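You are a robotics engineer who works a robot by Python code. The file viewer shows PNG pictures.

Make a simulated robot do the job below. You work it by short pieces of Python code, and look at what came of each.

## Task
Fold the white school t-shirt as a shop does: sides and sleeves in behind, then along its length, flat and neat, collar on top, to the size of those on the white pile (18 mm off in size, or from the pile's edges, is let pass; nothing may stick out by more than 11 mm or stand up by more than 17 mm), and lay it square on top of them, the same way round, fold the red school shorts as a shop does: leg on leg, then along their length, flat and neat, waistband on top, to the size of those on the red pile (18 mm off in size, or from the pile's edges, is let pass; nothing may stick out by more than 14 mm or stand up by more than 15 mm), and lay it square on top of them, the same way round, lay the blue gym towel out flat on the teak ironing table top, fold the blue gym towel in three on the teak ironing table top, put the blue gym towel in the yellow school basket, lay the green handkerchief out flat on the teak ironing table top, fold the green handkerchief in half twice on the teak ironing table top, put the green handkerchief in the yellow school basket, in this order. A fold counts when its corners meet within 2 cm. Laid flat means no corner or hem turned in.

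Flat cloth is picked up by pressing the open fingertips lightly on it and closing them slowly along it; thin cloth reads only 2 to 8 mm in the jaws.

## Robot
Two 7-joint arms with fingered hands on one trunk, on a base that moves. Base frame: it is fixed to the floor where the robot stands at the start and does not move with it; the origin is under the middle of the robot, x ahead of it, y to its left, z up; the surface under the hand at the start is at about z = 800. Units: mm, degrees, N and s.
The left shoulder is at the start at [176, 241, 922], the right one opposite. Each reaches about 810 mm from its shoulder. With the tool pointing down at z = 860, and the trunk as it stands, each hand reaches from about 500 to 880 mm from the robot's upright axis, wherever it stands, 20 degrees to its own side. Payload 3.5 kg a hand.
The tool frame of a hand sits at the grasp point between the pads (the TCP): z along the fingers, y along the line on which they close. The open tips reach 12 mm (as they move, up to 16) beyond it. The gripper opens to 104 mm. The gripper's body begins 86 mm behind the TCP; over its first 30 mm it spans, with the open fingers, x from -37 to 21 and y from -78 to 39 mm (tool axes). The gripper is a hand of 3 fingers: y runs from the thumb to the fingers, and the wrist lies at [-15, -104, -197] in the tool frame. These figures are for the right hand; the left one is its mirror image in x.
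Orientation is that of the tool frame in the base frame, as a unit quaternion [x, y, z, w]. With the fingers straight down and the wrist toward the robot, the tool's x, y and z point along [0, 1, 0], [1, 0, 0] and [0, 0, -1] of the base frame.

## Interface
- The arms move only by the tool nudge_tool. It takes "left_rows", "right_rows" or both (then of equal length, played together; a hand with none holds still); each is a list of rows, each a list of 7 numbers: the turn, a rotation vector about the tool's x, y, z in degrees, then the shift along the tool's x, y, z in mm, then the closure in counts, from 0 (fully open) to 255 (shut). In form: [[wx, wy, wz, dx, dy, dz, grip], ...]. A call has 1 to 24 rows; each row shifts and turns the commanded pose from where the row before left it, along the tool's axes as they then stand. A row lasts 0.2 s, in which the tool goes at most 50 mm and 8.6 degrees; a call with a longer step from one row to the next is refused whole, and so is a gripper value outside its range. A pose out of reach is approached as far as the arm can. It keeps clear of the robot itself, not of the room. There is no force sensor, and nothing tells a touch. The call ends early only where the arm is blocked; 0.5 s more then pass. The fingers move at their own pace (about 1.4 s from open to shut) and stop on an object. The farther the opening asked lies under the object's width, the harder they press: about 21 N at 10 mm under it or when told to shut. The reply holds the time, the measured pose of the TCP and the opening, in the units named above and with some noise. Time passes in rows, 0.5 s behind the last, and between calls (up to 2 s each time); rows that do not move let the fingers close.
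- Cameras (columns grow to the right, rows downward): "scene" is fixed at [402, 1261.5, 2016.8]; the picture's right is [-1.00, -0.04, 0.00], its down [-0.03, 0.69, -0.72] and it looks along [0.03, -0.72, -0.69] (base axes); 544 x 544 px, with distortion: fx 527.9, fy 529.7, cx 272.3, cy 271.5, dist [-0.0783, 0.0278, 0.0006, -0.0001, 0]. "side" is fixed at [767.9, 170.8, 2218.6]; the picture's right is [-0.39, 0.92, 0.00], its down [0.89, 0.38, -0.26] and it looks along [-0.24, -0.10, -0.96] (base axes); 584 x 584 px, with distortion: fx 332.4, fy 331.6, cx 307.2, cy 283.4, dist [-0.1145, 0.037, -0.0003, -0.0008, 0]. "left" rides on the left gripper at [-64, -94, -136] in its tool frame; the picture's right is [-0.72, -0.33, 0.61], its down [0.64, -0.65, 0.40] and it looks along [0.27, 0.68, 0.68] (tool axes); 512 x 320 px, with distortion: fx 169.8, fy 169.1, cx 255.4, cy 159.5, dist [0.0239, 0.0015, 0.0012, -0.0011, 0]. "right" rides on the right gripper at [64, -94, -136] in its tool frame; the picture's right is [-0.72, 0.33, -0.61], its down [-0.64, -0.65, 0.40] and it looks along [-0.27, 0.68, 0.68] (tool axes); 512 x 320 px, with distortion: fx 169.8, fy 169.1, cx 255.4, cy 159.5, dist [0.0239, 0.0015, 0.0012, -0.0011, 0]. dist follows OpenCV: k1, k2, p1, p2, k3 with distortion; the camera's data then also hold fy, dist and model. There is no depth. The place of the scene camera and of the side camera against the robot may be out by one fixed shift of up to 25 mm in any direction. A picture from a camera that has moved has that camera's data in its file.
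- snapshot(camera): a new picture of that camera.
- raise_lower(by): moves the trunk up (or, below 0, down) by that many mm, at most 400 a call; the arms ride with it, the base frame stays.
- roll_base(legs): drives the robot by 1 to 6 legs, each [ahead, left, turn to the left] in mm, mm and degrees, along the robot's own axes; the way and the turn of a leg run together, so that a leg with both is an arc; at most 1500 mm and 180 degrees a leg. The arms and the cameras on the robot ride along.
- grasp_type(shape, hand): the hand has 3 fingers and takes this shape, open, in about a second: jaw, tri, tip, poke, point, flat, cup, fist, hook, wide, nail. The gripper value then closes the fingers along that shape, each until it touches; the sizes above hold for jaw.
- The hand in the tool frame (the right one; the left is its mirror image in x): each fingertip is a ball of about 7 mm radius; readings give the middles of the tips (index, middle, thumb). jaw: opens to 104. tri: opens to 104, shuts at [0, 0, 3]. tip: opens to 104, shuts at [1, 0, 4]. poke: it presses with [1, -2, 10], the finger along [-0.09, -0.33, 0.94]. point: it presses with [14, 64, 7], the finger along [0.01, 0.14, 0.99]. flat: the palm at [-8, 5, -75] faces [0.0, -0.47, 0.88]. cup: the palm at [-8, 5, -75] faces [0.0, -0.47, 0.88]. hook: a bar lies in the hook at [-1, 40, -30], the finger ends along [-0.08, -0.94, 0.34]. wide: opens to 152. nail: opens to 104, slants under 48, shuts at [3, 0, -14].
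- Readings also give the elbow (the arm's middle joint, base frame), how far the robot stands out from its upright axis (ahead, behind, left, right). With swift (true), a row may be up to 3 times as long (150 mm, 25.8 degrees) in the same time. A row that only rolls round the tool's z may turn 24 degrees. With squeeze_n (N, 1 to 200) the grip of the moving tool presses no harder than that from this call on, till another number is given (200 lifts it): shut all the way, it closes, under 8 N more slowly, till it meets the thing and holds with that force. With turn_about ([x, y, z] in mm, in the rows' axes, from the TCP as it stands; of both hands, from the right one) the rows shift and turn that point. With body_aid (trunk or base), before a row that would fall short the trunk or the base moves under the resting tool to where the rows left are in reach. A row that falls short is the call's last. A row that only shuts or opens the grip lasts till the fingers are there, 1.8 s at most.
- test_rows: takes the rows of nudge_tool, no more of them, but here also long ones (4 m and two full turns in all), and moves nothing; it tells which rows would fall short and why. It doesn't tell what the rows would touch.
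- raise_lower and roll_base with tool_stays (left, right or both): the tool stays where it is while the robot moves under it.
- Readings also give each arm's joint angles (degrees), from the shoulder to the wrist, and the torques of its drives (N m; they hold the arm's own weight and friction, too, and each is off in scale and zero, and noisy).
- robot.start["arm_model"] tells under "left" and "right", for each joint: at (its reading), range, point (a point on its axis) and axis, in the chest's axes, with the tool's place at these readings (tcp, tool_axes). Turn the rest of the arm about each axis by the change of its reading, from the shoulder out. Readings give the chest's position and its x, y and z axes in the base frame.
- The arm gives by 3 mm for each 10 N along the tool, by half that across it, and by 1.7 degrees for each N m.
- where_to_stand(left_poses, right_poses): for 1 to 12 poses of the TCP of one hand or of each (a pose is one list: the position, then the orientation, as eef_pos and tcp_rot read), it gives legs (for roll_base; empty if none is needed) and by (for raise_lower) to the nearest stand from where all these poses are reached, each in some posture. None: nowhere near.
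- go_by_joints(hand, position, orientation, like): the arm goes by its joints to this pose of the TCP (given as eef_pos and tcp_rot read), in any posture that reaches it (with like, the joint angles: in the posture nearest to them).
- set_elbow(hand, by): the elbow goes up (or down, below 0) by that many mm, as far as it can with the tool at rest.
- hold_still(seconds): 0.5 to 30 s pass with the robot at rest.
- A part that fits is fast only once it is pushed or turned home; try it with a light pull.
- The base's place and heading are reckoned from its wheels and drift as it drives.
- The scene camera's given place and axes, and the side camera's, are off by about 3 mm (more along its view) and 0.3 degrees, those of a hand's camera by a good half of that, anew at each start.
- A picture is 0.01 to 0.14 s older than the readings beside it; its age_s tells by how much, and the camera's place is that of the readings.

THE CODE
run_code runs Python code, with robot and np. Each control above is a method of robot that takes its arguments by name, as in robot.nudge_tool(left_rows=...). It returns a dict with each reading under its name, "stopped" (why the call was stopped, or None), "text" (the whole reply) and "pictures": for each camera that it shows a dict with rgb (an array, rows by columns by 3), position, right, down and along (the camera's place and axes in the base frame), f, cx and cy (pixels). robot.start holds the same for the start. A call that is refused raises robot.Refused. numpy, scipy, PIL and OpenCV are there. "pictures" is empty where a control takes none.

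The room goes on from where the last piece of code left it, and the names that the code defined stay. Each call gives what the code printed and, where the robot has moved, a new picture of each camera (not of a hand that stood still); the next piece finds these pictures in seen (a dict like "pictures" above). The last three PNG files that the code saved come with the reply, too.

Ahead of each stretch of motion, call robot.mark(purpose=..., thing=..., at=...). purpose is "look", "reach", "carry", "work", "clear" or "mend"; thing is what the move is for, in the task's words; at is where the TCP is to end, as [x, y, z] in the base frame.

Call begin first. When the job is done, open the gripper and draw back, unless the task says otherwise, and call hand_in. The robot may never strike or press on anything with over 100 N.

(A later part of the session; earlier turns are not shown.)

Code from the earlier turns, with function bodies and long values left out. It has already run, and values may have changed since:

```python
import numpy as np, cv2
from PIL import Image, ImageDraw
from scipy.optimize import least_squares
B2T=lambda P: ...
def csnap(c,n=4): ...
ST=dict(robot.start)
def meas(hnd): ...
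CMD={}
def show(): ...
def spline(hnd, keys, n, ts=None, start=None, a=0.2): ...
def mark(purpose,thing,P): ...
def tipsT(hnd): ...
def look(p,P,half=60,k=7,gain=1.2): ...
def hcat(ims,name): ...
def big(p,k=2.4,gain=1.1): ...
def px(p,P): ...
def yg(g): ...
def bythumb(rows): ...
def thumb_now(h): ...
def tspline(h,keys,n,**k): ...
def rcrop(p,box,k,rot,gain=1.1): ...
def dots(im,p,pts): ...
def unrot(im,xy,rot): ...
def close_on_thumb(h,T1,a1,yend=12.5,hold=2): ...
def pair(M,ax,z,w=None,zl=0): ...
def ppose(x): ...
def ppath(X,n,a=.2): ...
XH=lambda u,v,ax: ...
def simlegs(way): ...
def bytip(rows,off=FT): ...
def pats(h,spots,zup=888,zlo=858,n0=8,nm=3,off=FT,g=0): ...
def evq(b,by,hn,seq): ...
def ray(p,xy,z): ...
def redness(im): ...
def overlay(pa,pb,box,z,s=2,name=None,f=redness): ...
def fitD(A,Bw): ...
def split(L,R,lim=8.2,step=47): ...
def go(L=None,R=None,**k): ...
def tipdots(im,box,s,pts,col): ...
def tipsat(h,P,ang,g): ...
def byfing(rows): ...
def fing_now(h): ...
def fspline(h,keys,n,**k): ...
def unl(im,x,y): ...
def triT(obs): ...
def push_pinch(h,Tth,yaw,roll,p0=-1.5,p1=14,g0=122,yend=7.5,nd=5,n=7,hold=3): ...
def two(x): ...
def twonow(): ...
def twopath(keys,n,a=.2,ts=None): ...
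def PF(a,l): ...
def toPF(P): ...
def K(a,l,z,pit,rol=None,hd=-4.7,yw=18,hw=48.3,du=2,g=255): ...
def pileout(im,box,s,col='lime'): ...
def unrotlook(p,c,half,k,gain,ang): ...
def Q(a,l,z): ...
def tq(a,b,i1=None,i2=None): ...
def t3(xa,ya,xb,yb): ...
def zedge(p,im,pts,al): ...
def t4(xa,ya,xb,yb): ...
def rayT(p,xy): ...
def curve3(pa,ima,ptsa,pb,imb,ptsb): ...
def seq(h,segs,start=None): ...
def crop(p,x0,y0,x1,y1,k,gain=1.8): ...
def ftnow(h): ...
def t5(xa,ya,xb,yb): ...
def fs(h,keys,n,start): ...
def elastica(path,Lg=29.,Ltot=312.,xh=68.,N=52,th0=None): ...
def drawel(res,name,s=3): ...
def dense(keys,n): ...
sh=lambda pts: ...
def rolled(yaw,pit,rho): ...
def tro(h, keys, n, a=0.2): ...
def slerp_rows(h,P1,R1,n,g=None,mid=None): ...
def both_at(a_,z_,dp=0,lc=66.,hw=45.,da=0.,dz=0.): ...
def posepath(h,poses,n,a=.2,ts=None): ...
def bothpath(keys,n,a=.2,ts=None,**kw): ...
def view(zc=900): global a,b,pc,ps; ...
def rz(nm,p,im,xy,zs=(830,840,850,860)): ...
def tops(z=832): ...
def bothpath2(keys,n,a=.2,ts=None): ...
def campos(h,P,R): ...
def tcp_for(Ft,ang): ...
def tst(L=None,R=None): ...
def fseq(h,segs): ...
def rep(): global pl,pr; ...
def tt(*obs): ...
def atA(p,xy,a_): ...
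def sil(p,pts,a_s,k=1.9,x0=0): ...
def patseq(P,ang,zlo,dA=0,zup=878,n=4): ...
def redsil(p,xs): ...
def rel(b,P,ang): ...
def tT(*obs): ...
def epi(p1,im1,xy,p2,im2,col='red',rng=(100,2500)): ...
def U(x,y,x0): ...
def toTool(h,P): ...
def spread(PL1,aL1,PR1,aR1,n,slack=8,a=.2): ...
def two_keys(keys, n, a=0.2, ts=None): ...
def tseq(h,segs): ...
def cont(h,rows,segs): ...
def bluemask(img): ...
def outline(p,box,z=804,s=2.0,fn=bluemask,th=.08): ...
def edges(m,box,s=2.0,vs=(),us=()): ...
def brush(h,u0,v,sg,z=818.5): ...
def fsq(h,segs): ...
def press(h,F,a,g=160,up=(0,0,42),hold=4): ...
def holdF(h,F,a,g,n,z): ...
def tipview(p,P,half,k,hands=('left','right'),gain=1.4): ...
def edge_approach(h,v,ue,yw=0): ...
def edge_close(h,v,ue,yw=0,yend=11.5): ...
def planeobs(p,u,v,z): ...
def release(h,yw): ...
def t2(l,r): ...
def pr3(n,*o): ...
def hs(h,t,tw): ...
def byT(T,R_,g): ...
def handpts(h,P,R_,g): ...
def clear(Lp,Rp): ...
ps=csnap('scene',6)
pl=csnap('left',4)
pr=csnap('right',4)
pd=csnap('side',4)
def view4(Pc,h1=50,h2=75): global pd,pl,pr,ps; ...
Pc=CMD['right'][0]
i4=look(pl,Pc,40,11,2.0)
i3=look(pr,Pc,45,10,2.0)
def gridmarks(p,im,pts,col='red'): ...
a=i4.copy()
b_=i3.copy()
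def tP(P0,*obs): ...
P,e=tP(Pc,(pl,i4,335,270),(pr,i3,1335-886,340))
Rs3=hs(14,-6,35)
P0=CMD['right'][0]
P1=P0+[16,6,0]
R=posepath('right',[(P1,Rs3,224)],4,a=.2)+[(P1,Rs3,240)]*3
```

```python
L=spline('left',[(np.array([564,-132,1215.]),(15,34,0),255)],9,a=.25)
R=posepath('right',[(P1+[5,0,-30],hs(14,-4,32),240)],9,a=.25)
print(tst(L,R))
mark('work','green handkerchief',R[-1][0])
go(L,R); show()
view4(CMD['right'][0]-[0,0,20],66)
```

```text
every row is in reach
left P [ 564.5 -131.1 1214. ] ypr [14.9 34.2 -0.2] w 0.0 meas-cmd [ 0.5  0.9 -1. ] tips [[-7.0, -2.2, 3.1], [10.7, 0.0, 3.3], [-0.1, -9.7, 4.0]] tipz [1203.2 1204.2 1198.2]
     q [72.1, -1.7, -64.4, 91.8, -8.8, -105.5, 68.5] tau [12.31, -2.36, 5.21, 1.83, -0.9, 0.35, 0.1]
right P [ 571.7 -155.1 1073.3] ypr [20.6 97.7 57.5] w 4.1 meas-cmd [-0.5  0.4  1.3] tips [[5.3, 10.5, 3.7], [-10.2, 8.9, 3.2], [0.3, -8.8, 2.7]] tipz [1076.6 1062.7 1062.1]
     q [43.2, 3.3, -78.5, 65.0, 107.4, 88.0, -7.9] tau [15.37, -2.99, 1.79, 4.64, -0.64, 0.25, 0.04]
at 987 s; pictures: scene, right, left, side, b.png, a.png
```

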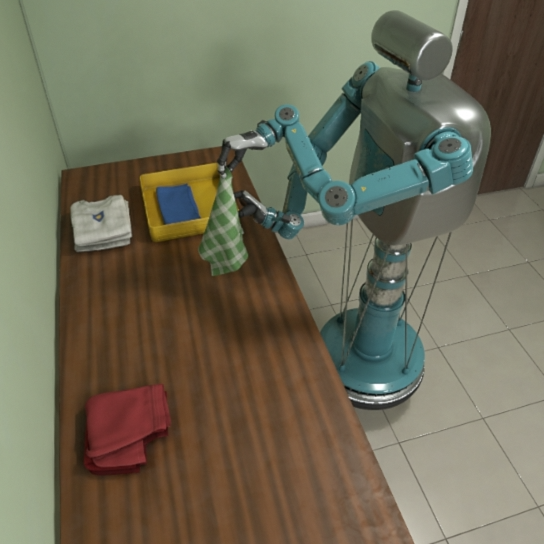

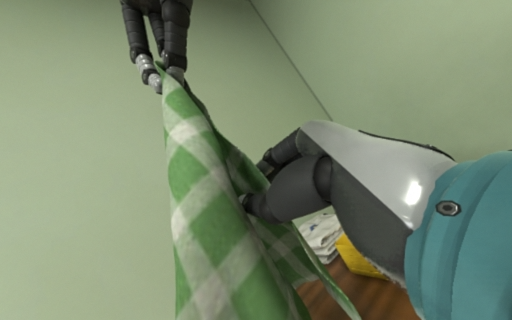

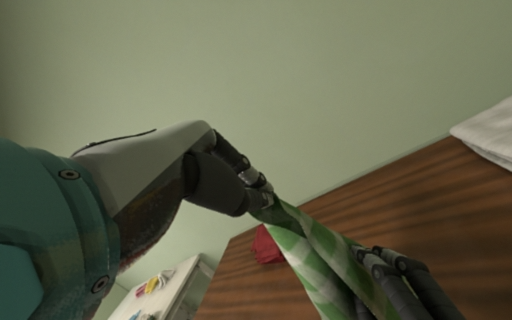

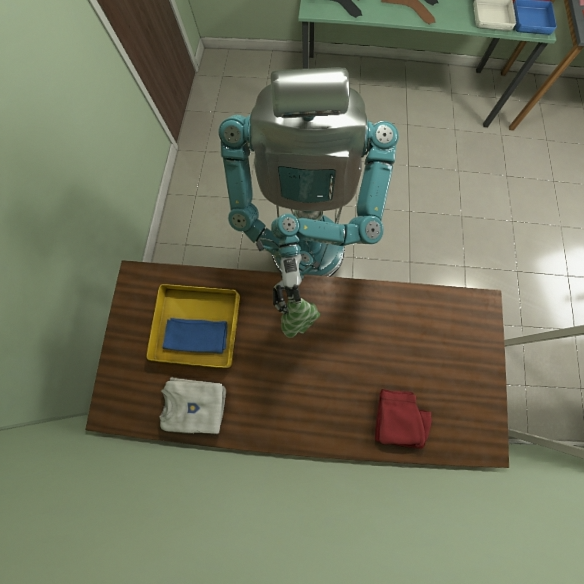

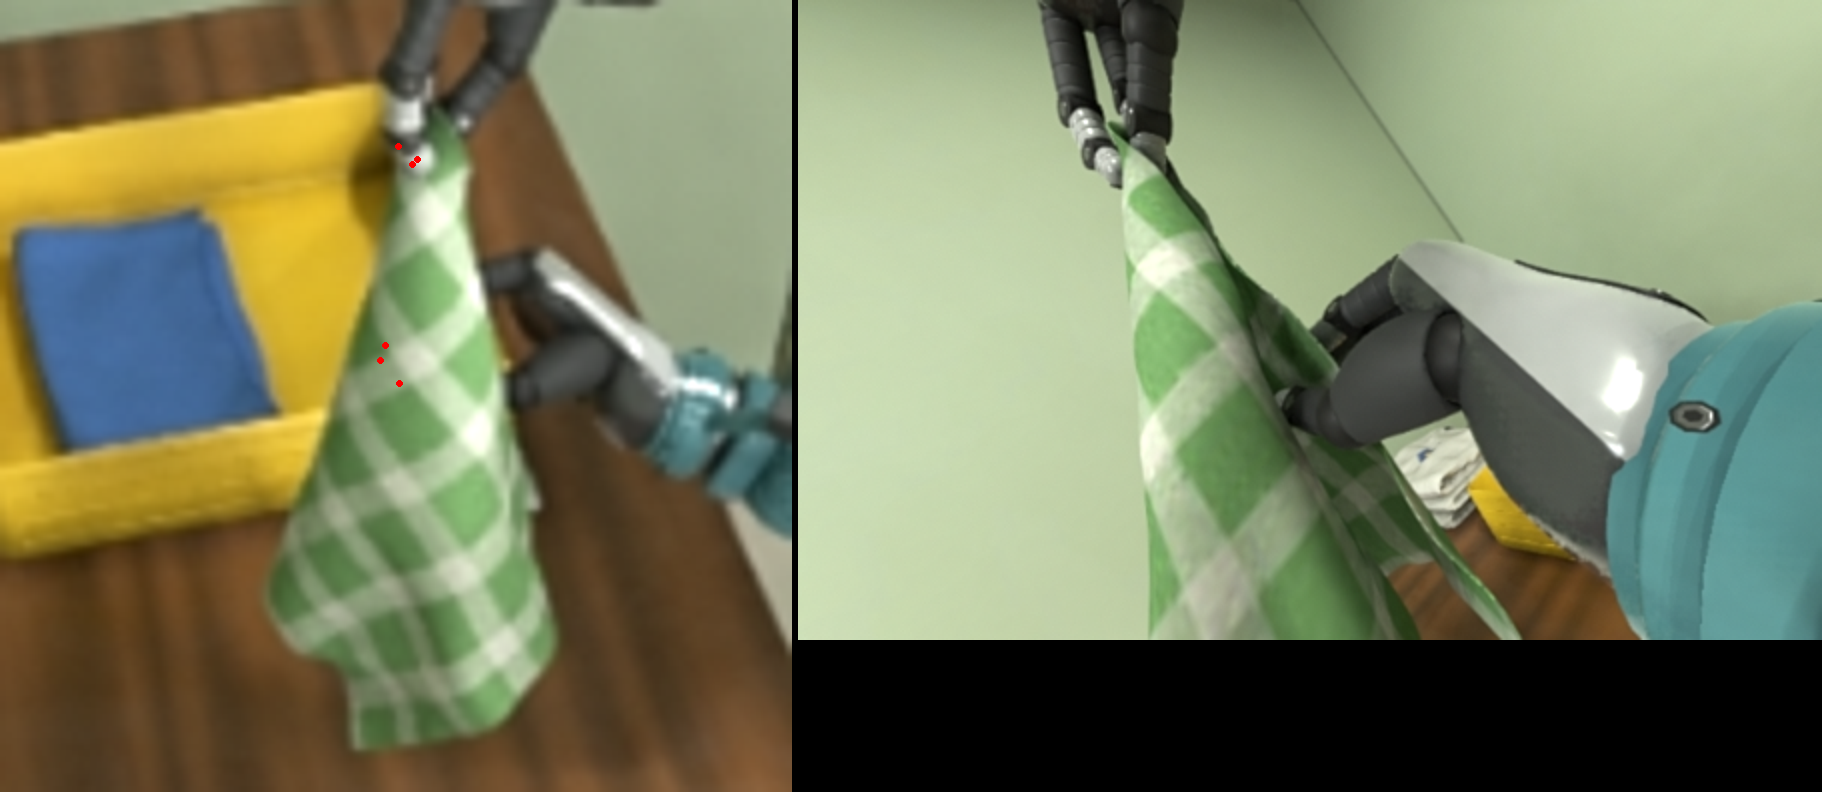

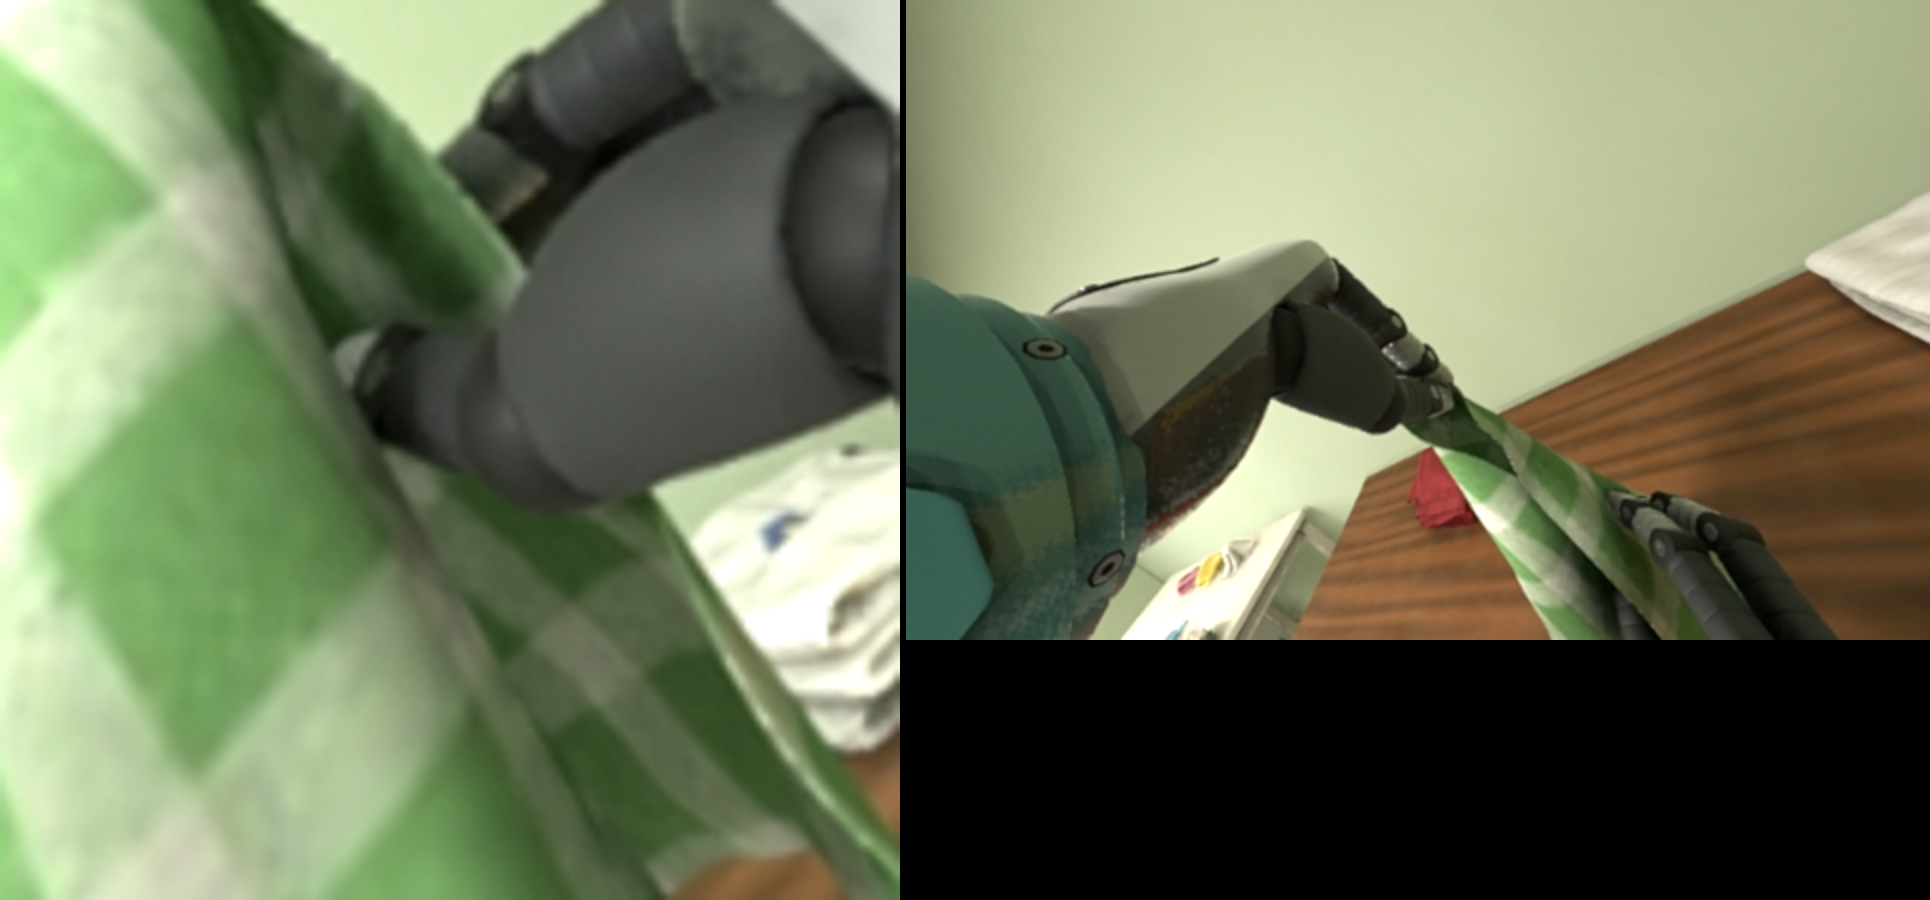

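```python
L=spline('left',[(np.array([566,-132,1240.]),(12,34,0),255)],8,a=.25)
R=posepath('right',[(np.array([533,-163,1052.]),hs(14,-2,30),240)],8,a=.25)
print(tst(L,R))
mark('work','green handkerchief',R[-1][0])
go(L,R); show()
view4(CMD['right'][0]-[0,0,20],66)
```

```text
every row is in reach
left P [ 566.4 -131.2 1240.3] ypr [12.3 34.  -0.1] w 0.0 meas-cmd [0.4 0.8 0.3] tips [[-7.0, -2.2, 3.1], [10.7, 0.0, 3.3], [-0.1, -9.7, 4.0]] tipz [1229.5 1230.5 1224.6]
     q [74.3, -1.1, -61.7, 93.2, -6.1, -104.7, 65.1] tau [11.96, -1.95, 5.1, 2.1, -0.92, 0.32, 0.09]
right P [ 532.2 -162.2 1053.4] ypr [18.5 94.9 60. ] w 4.1 meas-cmd [-0.8  0.8  1.4] tips [[5.3, 10.5, 3.7], [-10.2, 8.9, 3.2], [0.3, -8.8, 2.7]] tipz [1056.4 1042.1 1042.4]
     q [38.9, 7.1, -80.5, 74.0, 107.8, 92.2, -10.3] tau [13.71, -2.98, 1.78, 4.69, -0.72, 0.24, 0.1]
at 990 s; pictures: scene, right, left, side, b.png, a.png
```

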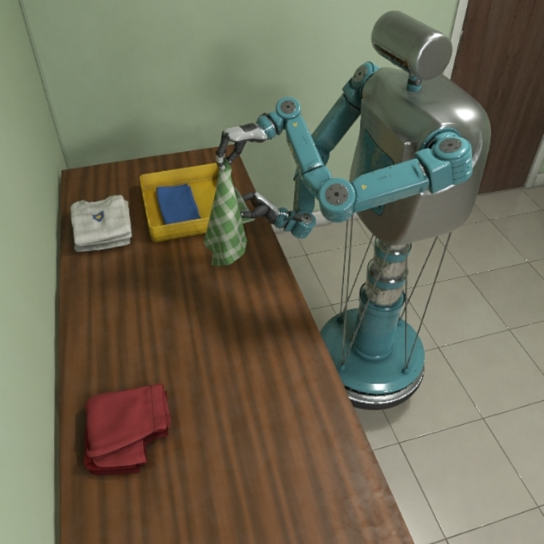

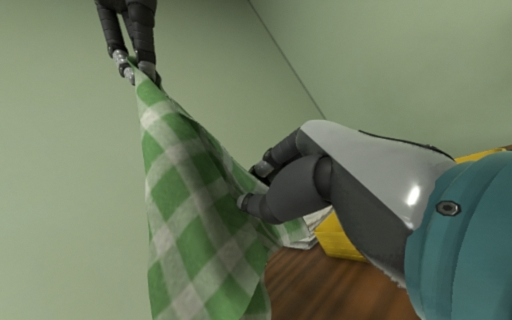

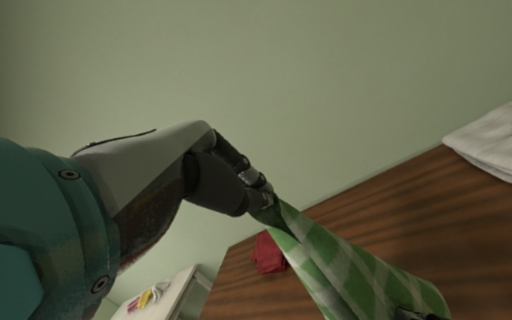

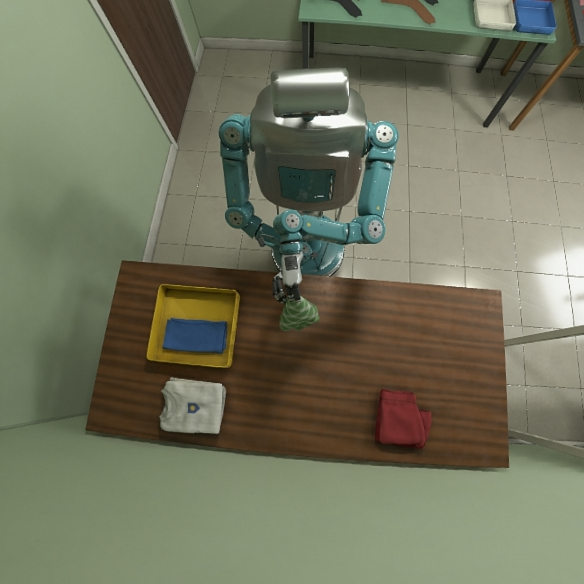

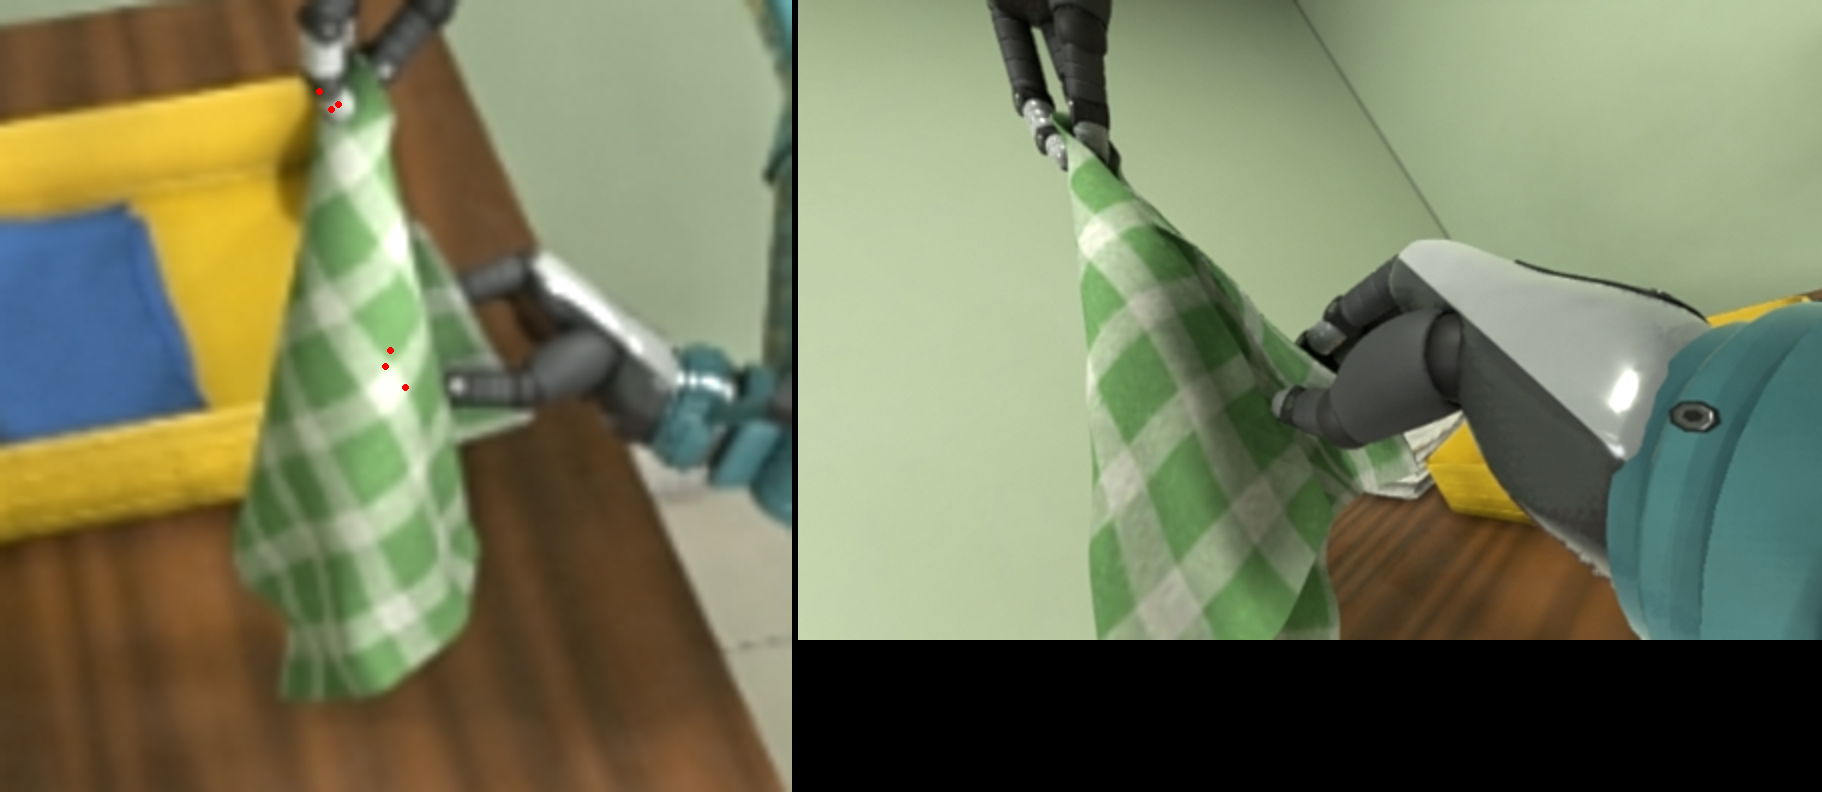

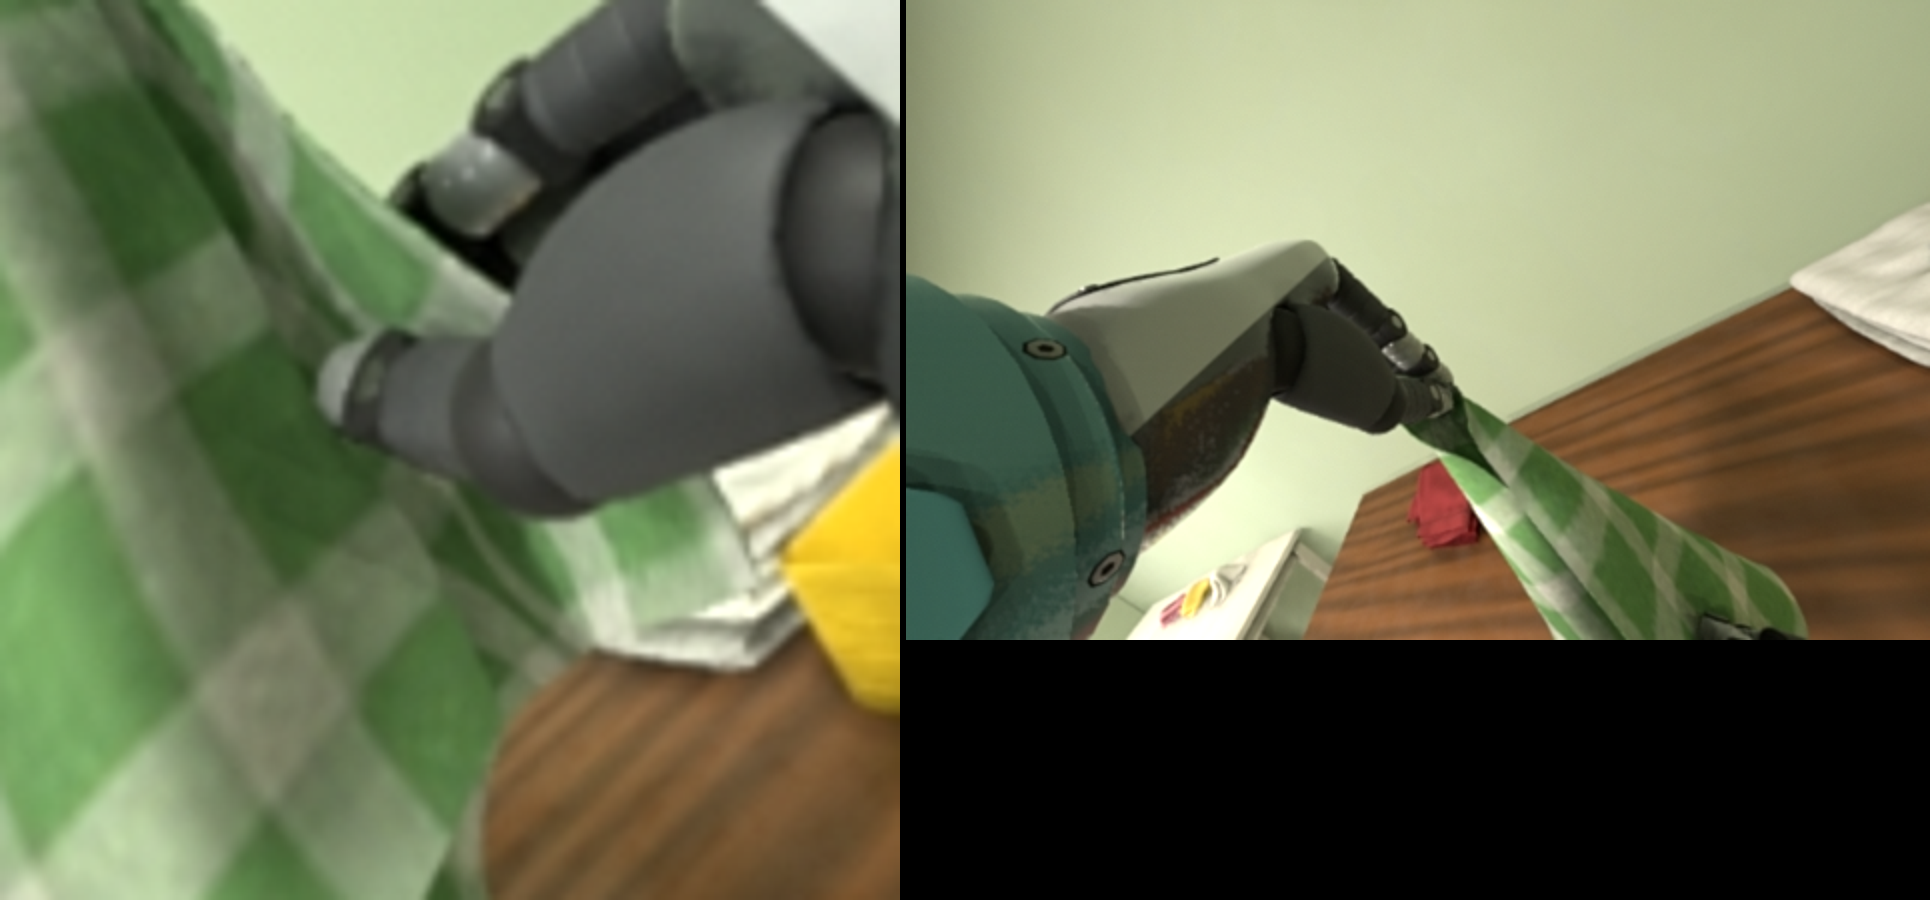

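```python
Pc=CMD['right'][0]-[0,0,20]
i1=tipview(ps,Pc,26,16,gain=1.5); i3=look(pr,Pc,75,6,1.6)
ia=tipview(ps,Pc,66,6)
PRm,RRm=meas('right')
for n,s_,r_ in [('corner',(533,415),(752,600)),('hem stripe',(490,352),(470,275)),('hemB',(458,442),(600,650))]:
    P,e=tP(Pc,(ps,ia,*s_),(pr,i3,*r_)); print(n,P,e,'tool',np.round(RRm.T@(P-PRm)),'from left',round(np.linalg.norm(P-meas('left')[0])))
hcat([i1,i3],'a.png')
```

```text
corner [ 467.7 -154.3 1012.3] 1.5 tool [-22. -40. -62.] from left 250
hem stripe [ 489.4 -156.3 1057.2] 1.0 tool [ 13. -11. -40.] from left 200
hemB [ 506.8 -155.6 1003.4] 1.2 tool [-36. -35. -25.] from left 245
at 990 s; pictures: a.png
```

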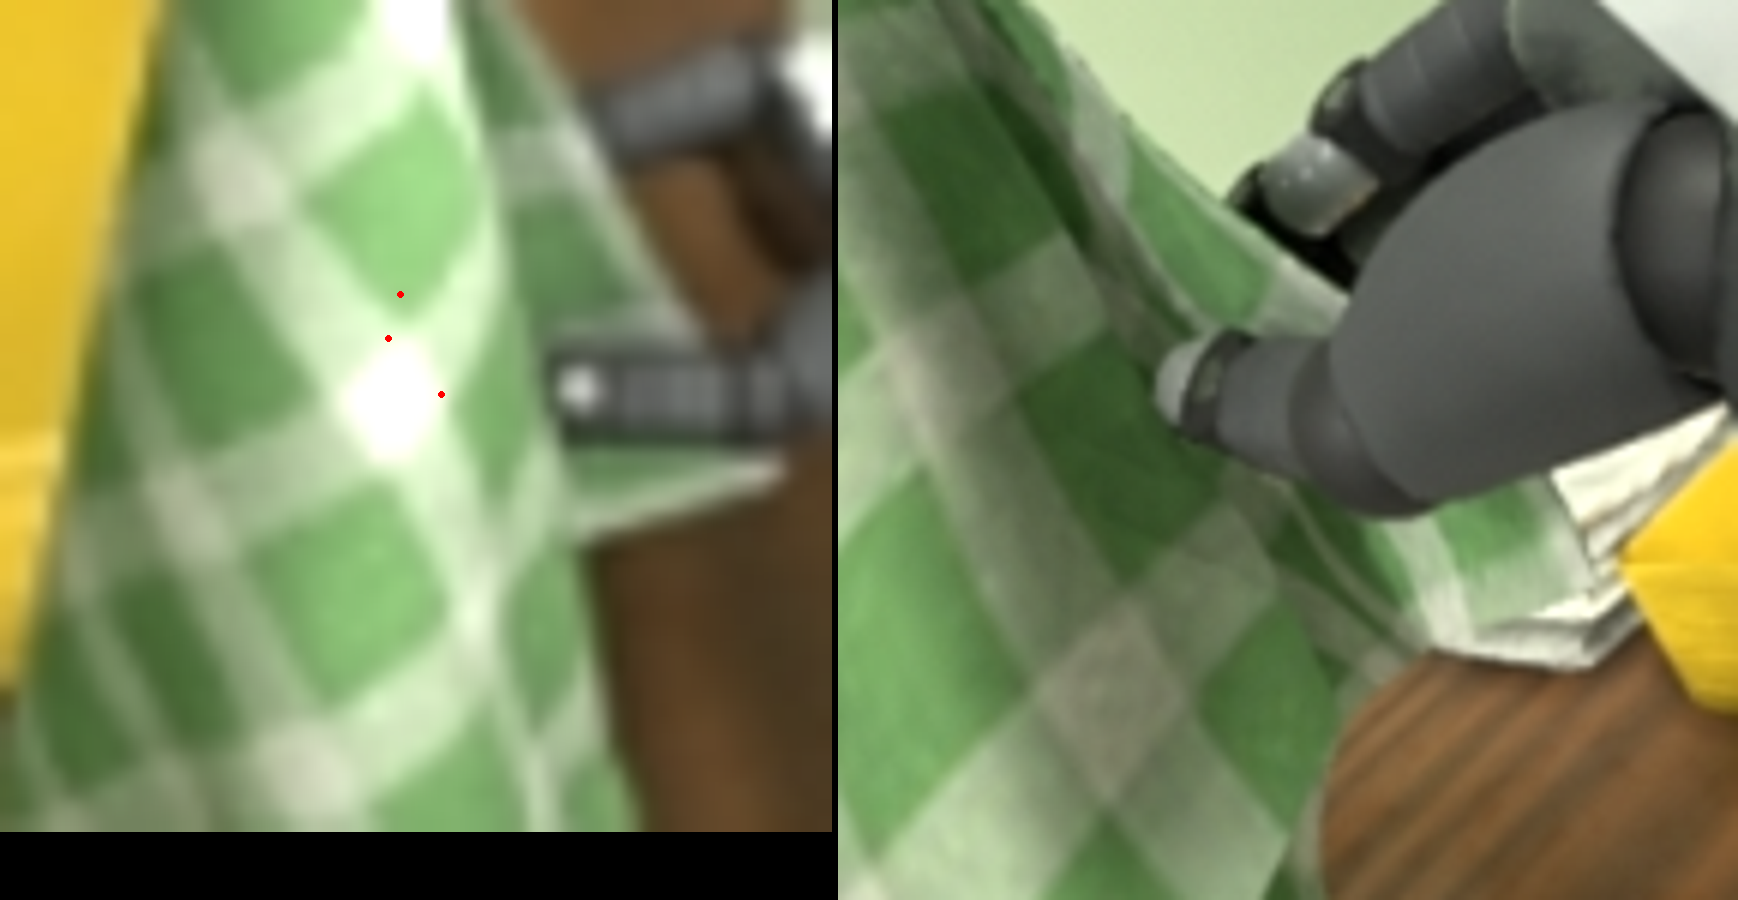

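```python
R=posepath('right',[(np.array([501,-162,1029.]),hs(14,-4,28),240)],6,a=.25)
print(tst(None,R))
mark('work','green handkerchief',R[-1][0])
go(None,R); show()
view4(CMD['right'][0]-[0,0,20],66)
Pc=CMD['right'][0]-[0,0,10]
i1=tipview(ps,Pc,26,16,gain=1.5); i3=look(pr,Pc,56,8,1.6); hcat([i1,i3],'a.png')
```

```text
every row is in reach
left P [ 566.3 -131.4 1240. ] ypr [12.3 34.  -0.1] w 0.0 meas-cmd [ 0.3  0.6 -0. ] tips [[-7.0, -2.2, 3.1], [10.7, 0.0, 3.3], [-0.1, -9.7, 4.0]] tipz [1229.2 1230.2 1224.3]
     q [74.2, -1.1, -61.8, 93.1, -6.1, -104.7, 65.1] tau [12.0, -1.48, 5.33, 2.18, -0.87, 0.4, 0.12]
right P [ 500.  -160.9 1030.5] ypr [22.1 99.  61.6] w 4.1 meas-cmd [-1.   1.1  1.5] tips [[5.3, 10.5, 3.7], [-10.2, 8.9, 3.2], [0.3, -8.8, 2.7]] tipz [1033.4 1018.9 1019.8]
     q [34.5, 6.3, -81.7, 72.9, 103.9, 95.6, -6.0] tau [11.84, -3.08, 1.7, 4.4, -0.67, 0.23, 0.13]
at 992 s; pictures: scene, right, side, b.png, a.png
```

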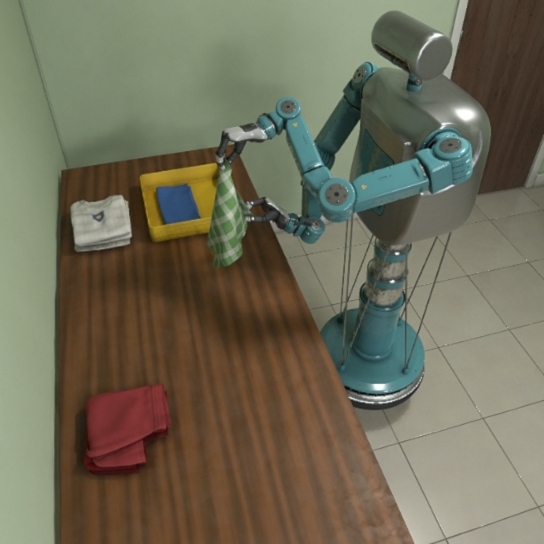

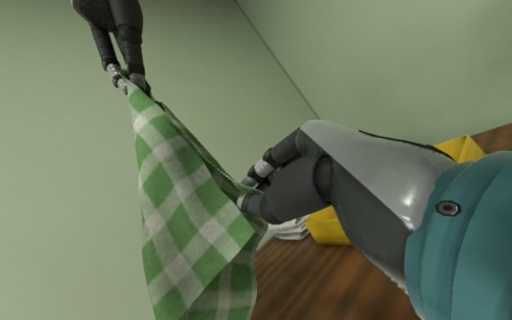

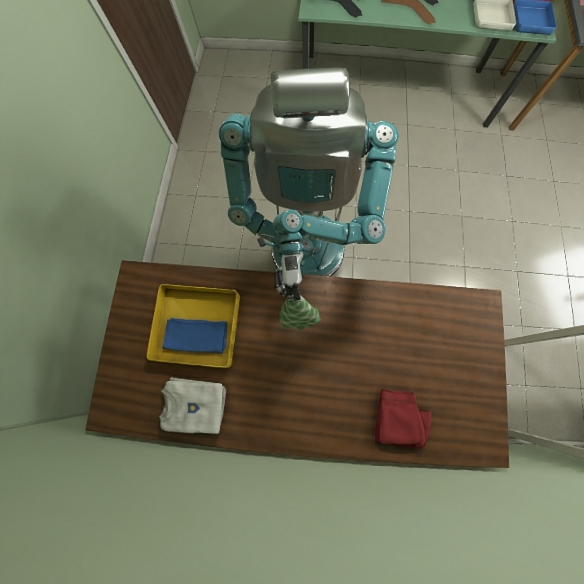

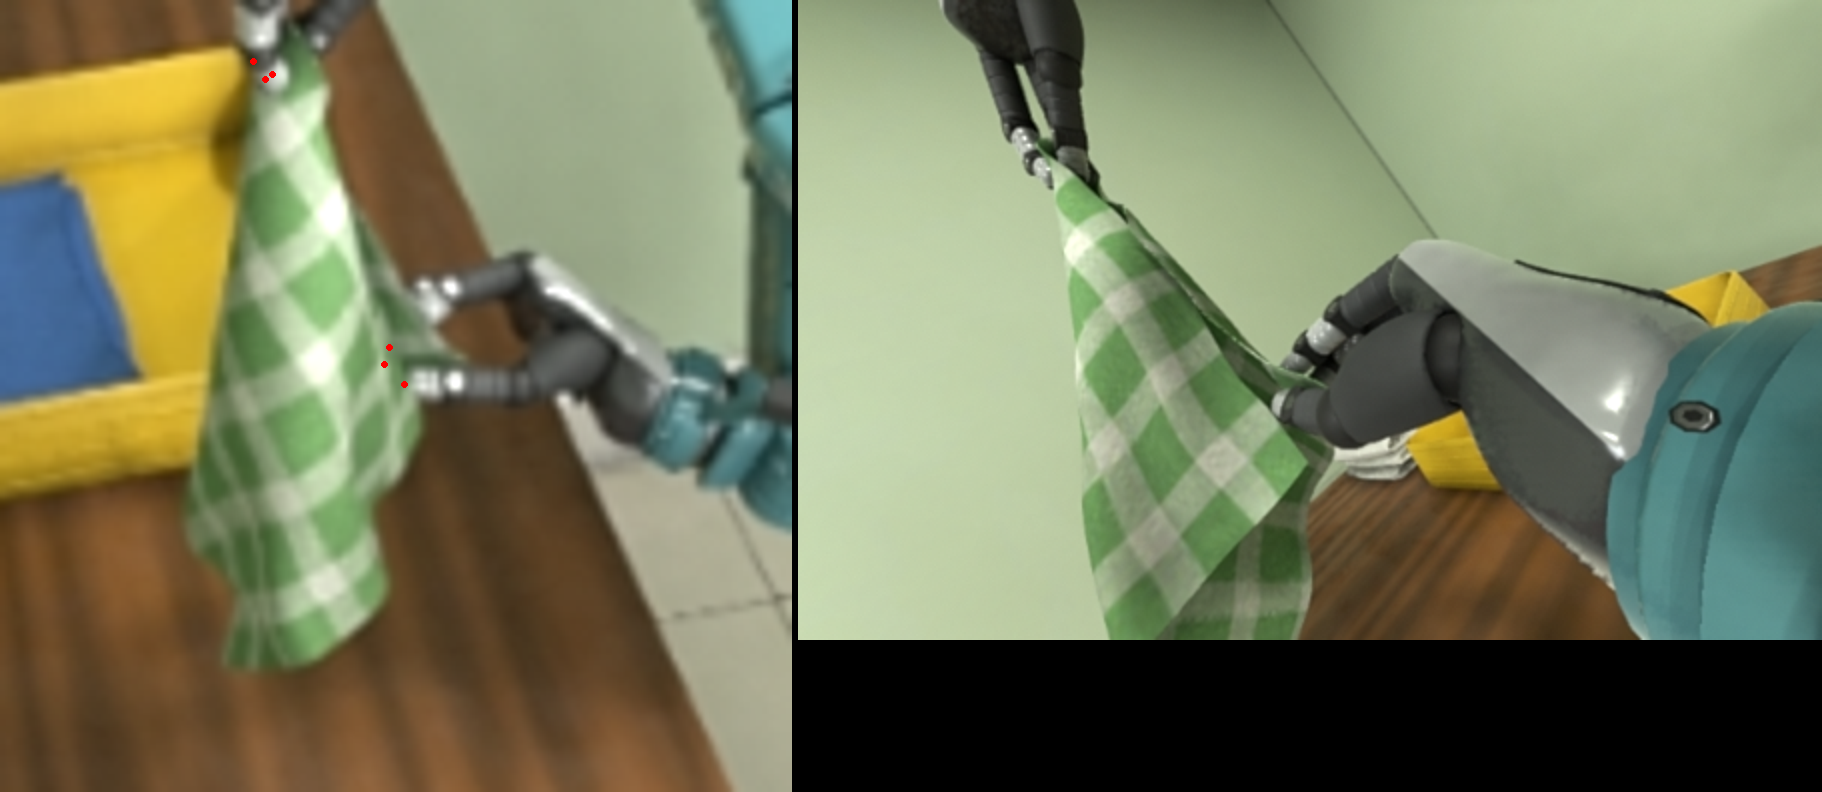

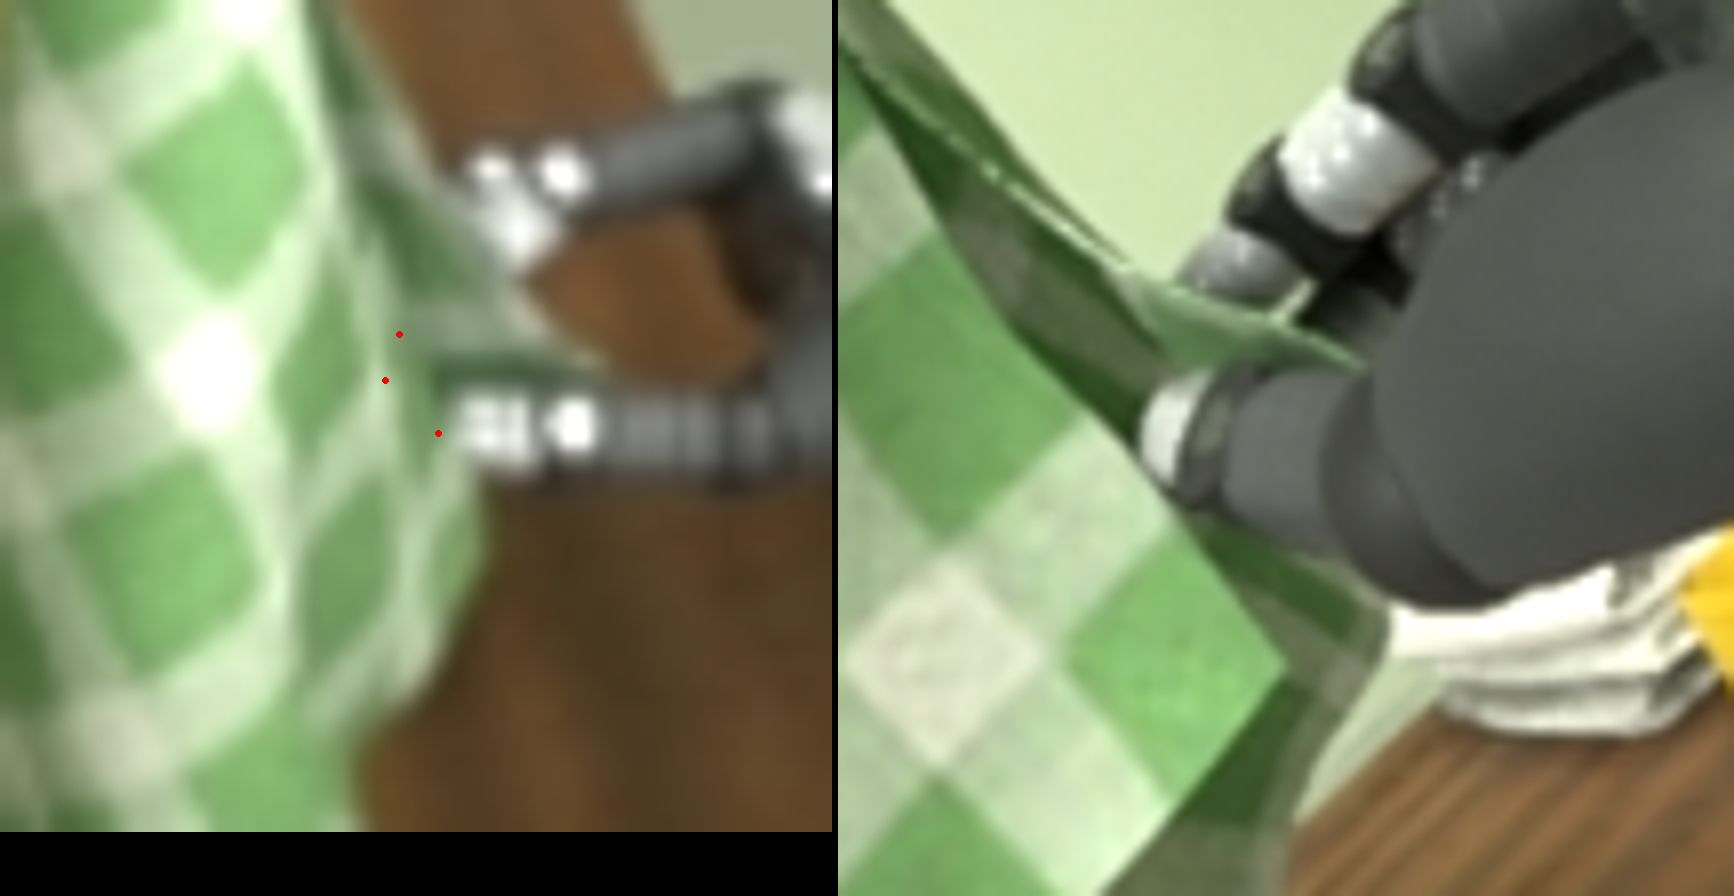

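```python
P,R_=CMD['right']
R=[(P+[1,0,1],R_,255)]*4
mark('reach','green handkerchief',P)
go(None,R,squeeze_n=10); show()
pr=csnap('right',4); ps=csnap('scene',6)
i1=tipview(ps,Pc,26,16,gain=1.5); i3=look(pr,Pc,56,8,1.6); hcat([i1,i3],'a.png')
print(np.linalg.norm(meas('left')[0]-meas('right')[0]))
```

```text
left P [ 566.3 -131.5 1239.9] ypr [12.3 34.  -0.1] w 0.0 meas-cmd [ 0.3  0.5 -0.1] tips [[-7.0, -2.2, 3.1], [10.7, 0.0, 3.3], [-0.1, -9.7, 4.0]] tipz [1229.1 1230.1 1224.2]
     q [74.2, -1.1, -61.8, 93.1, -6.1, -104.7, 65.1] tau [12.46, -1.37, 5.25, 2.08, -0.88, 0.41, 0.11]
right P [ 501.  -161.7 1031.3] ypr [22.1 99.  61.6] w 2.4 meas-cmd [-1.   0.3  1.3] tips [[5.8, 7.6, 4.1], [-10.8, 6.7, 3.0], [0.2, -5.1, 1.3]] tipz [1033.3 1018.2 1022.2]
     q [34.6, 6.3, -81.5, 73.0, 104.0, 95.5, -6.1] tau [12.49, -3.29, 1.58, 4.68, -0.64, 0.22, 0.08]
220.66882425934133
at 994 s; pictures: scene, side, a.png
```

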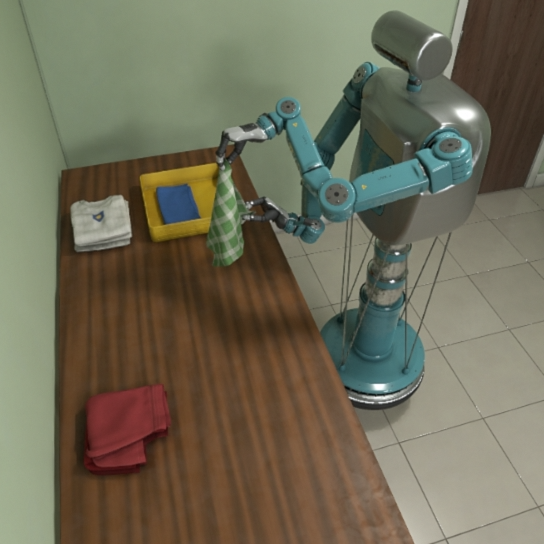

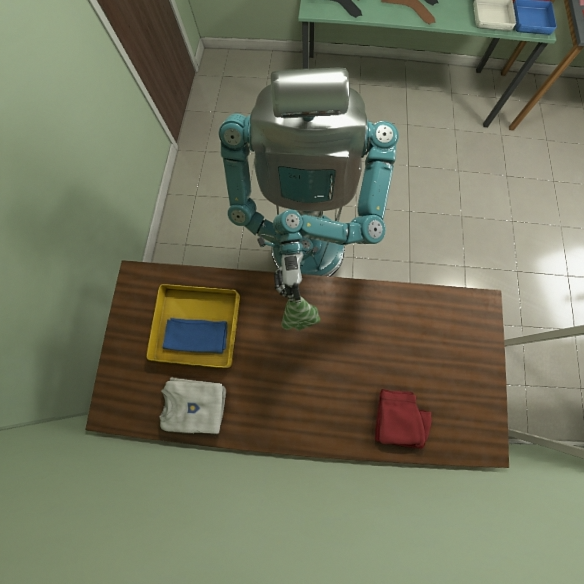

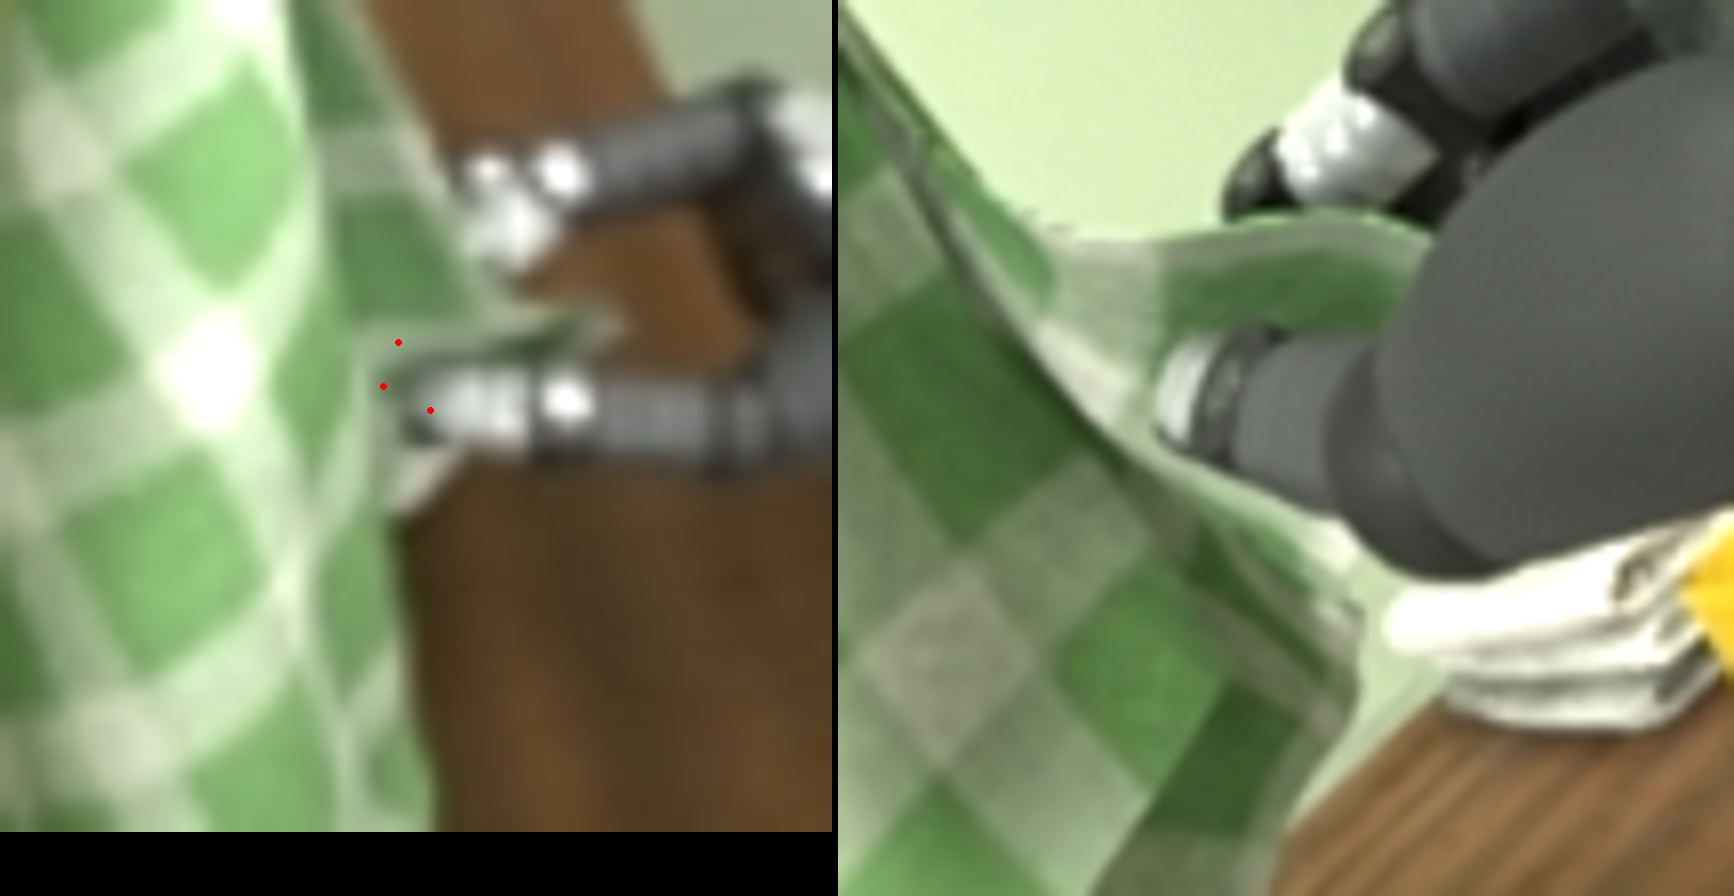

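```python
L,R=spread((670,-10,1105),(0,15,-28),(670,-230,1103),(0,15,25),20,slack=10)
print(tst(L,R),min(clear(l,r) for l,r in zip(L,R)))
mark('work','green handkerchief',R[-1][0])
go(L,R); show()
ps=csnap('scene',6); pl=csnap('left',4); pr=csnap('right',4); pd=csnap('side',4)
Pc=np.array([670,-120,980.])
hcat([tipview(ps,Pc,70,6),tipview(pd,Pc,60,7)],'b.png'); hcat([big(pl,2,1.3),big(pr,2,1.3)],'a.png')
```

```text
right hand would fall short: row 13, 14, 15, 16, 17, 18, 19 (row 13: joint 5 at its end (1 is at the shoulder); short by 7.0 mm and 3.0 degrees; another posture of the arm reaches the last pose; with body_aid the robot looks for a (136, np.int64(11), np.int64(11))
right hand would fall short: row 13, 14, 15, 16, 17, 18, 19 (row 13: joint 5 at its end (1 is at the shoulder); short by 7.0 mm and 3.0 degrees; another posture of the arm reaches the last pose; with body_aid the robot looks for a place from which the rows are in reach)
left fingertips at the last pose, as now bent (base frame): [[642.0, 165.0, 1105.0], [639.0, 181.0, 1096.0], [633.0, 168.0, 1099.0]]
right fingertips at the last pose, as now bent (base frame): [[706.0, -30.0, 1107.0], [709.0, -45.0, 1099.0], [695.0, -38.0, 1102.0]]
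Traceback (most recent call last):
  File "code491", line 4, in <module>
    go(L,R); show()
    ~~^^^^^
  File "code182", line 16, in go
    def go(L=None,R=None,**k): return _go(*split(L,R),**k)
                                      ~~~^^^^^^^^^^^^^^^^^
  File "code13", line 55, in go
    if test and not chk(part.get('left'),part.get('right'),quiet=True): raise RuntimeError('rows would fall short')
                                                                        ^^^^^^^^^^^^^^^^^^^^^^^^^^^^^^^^^^^^^^^^^^^
RuntimeError: rows would fall short
at 996 s; pictures: scene, side
```

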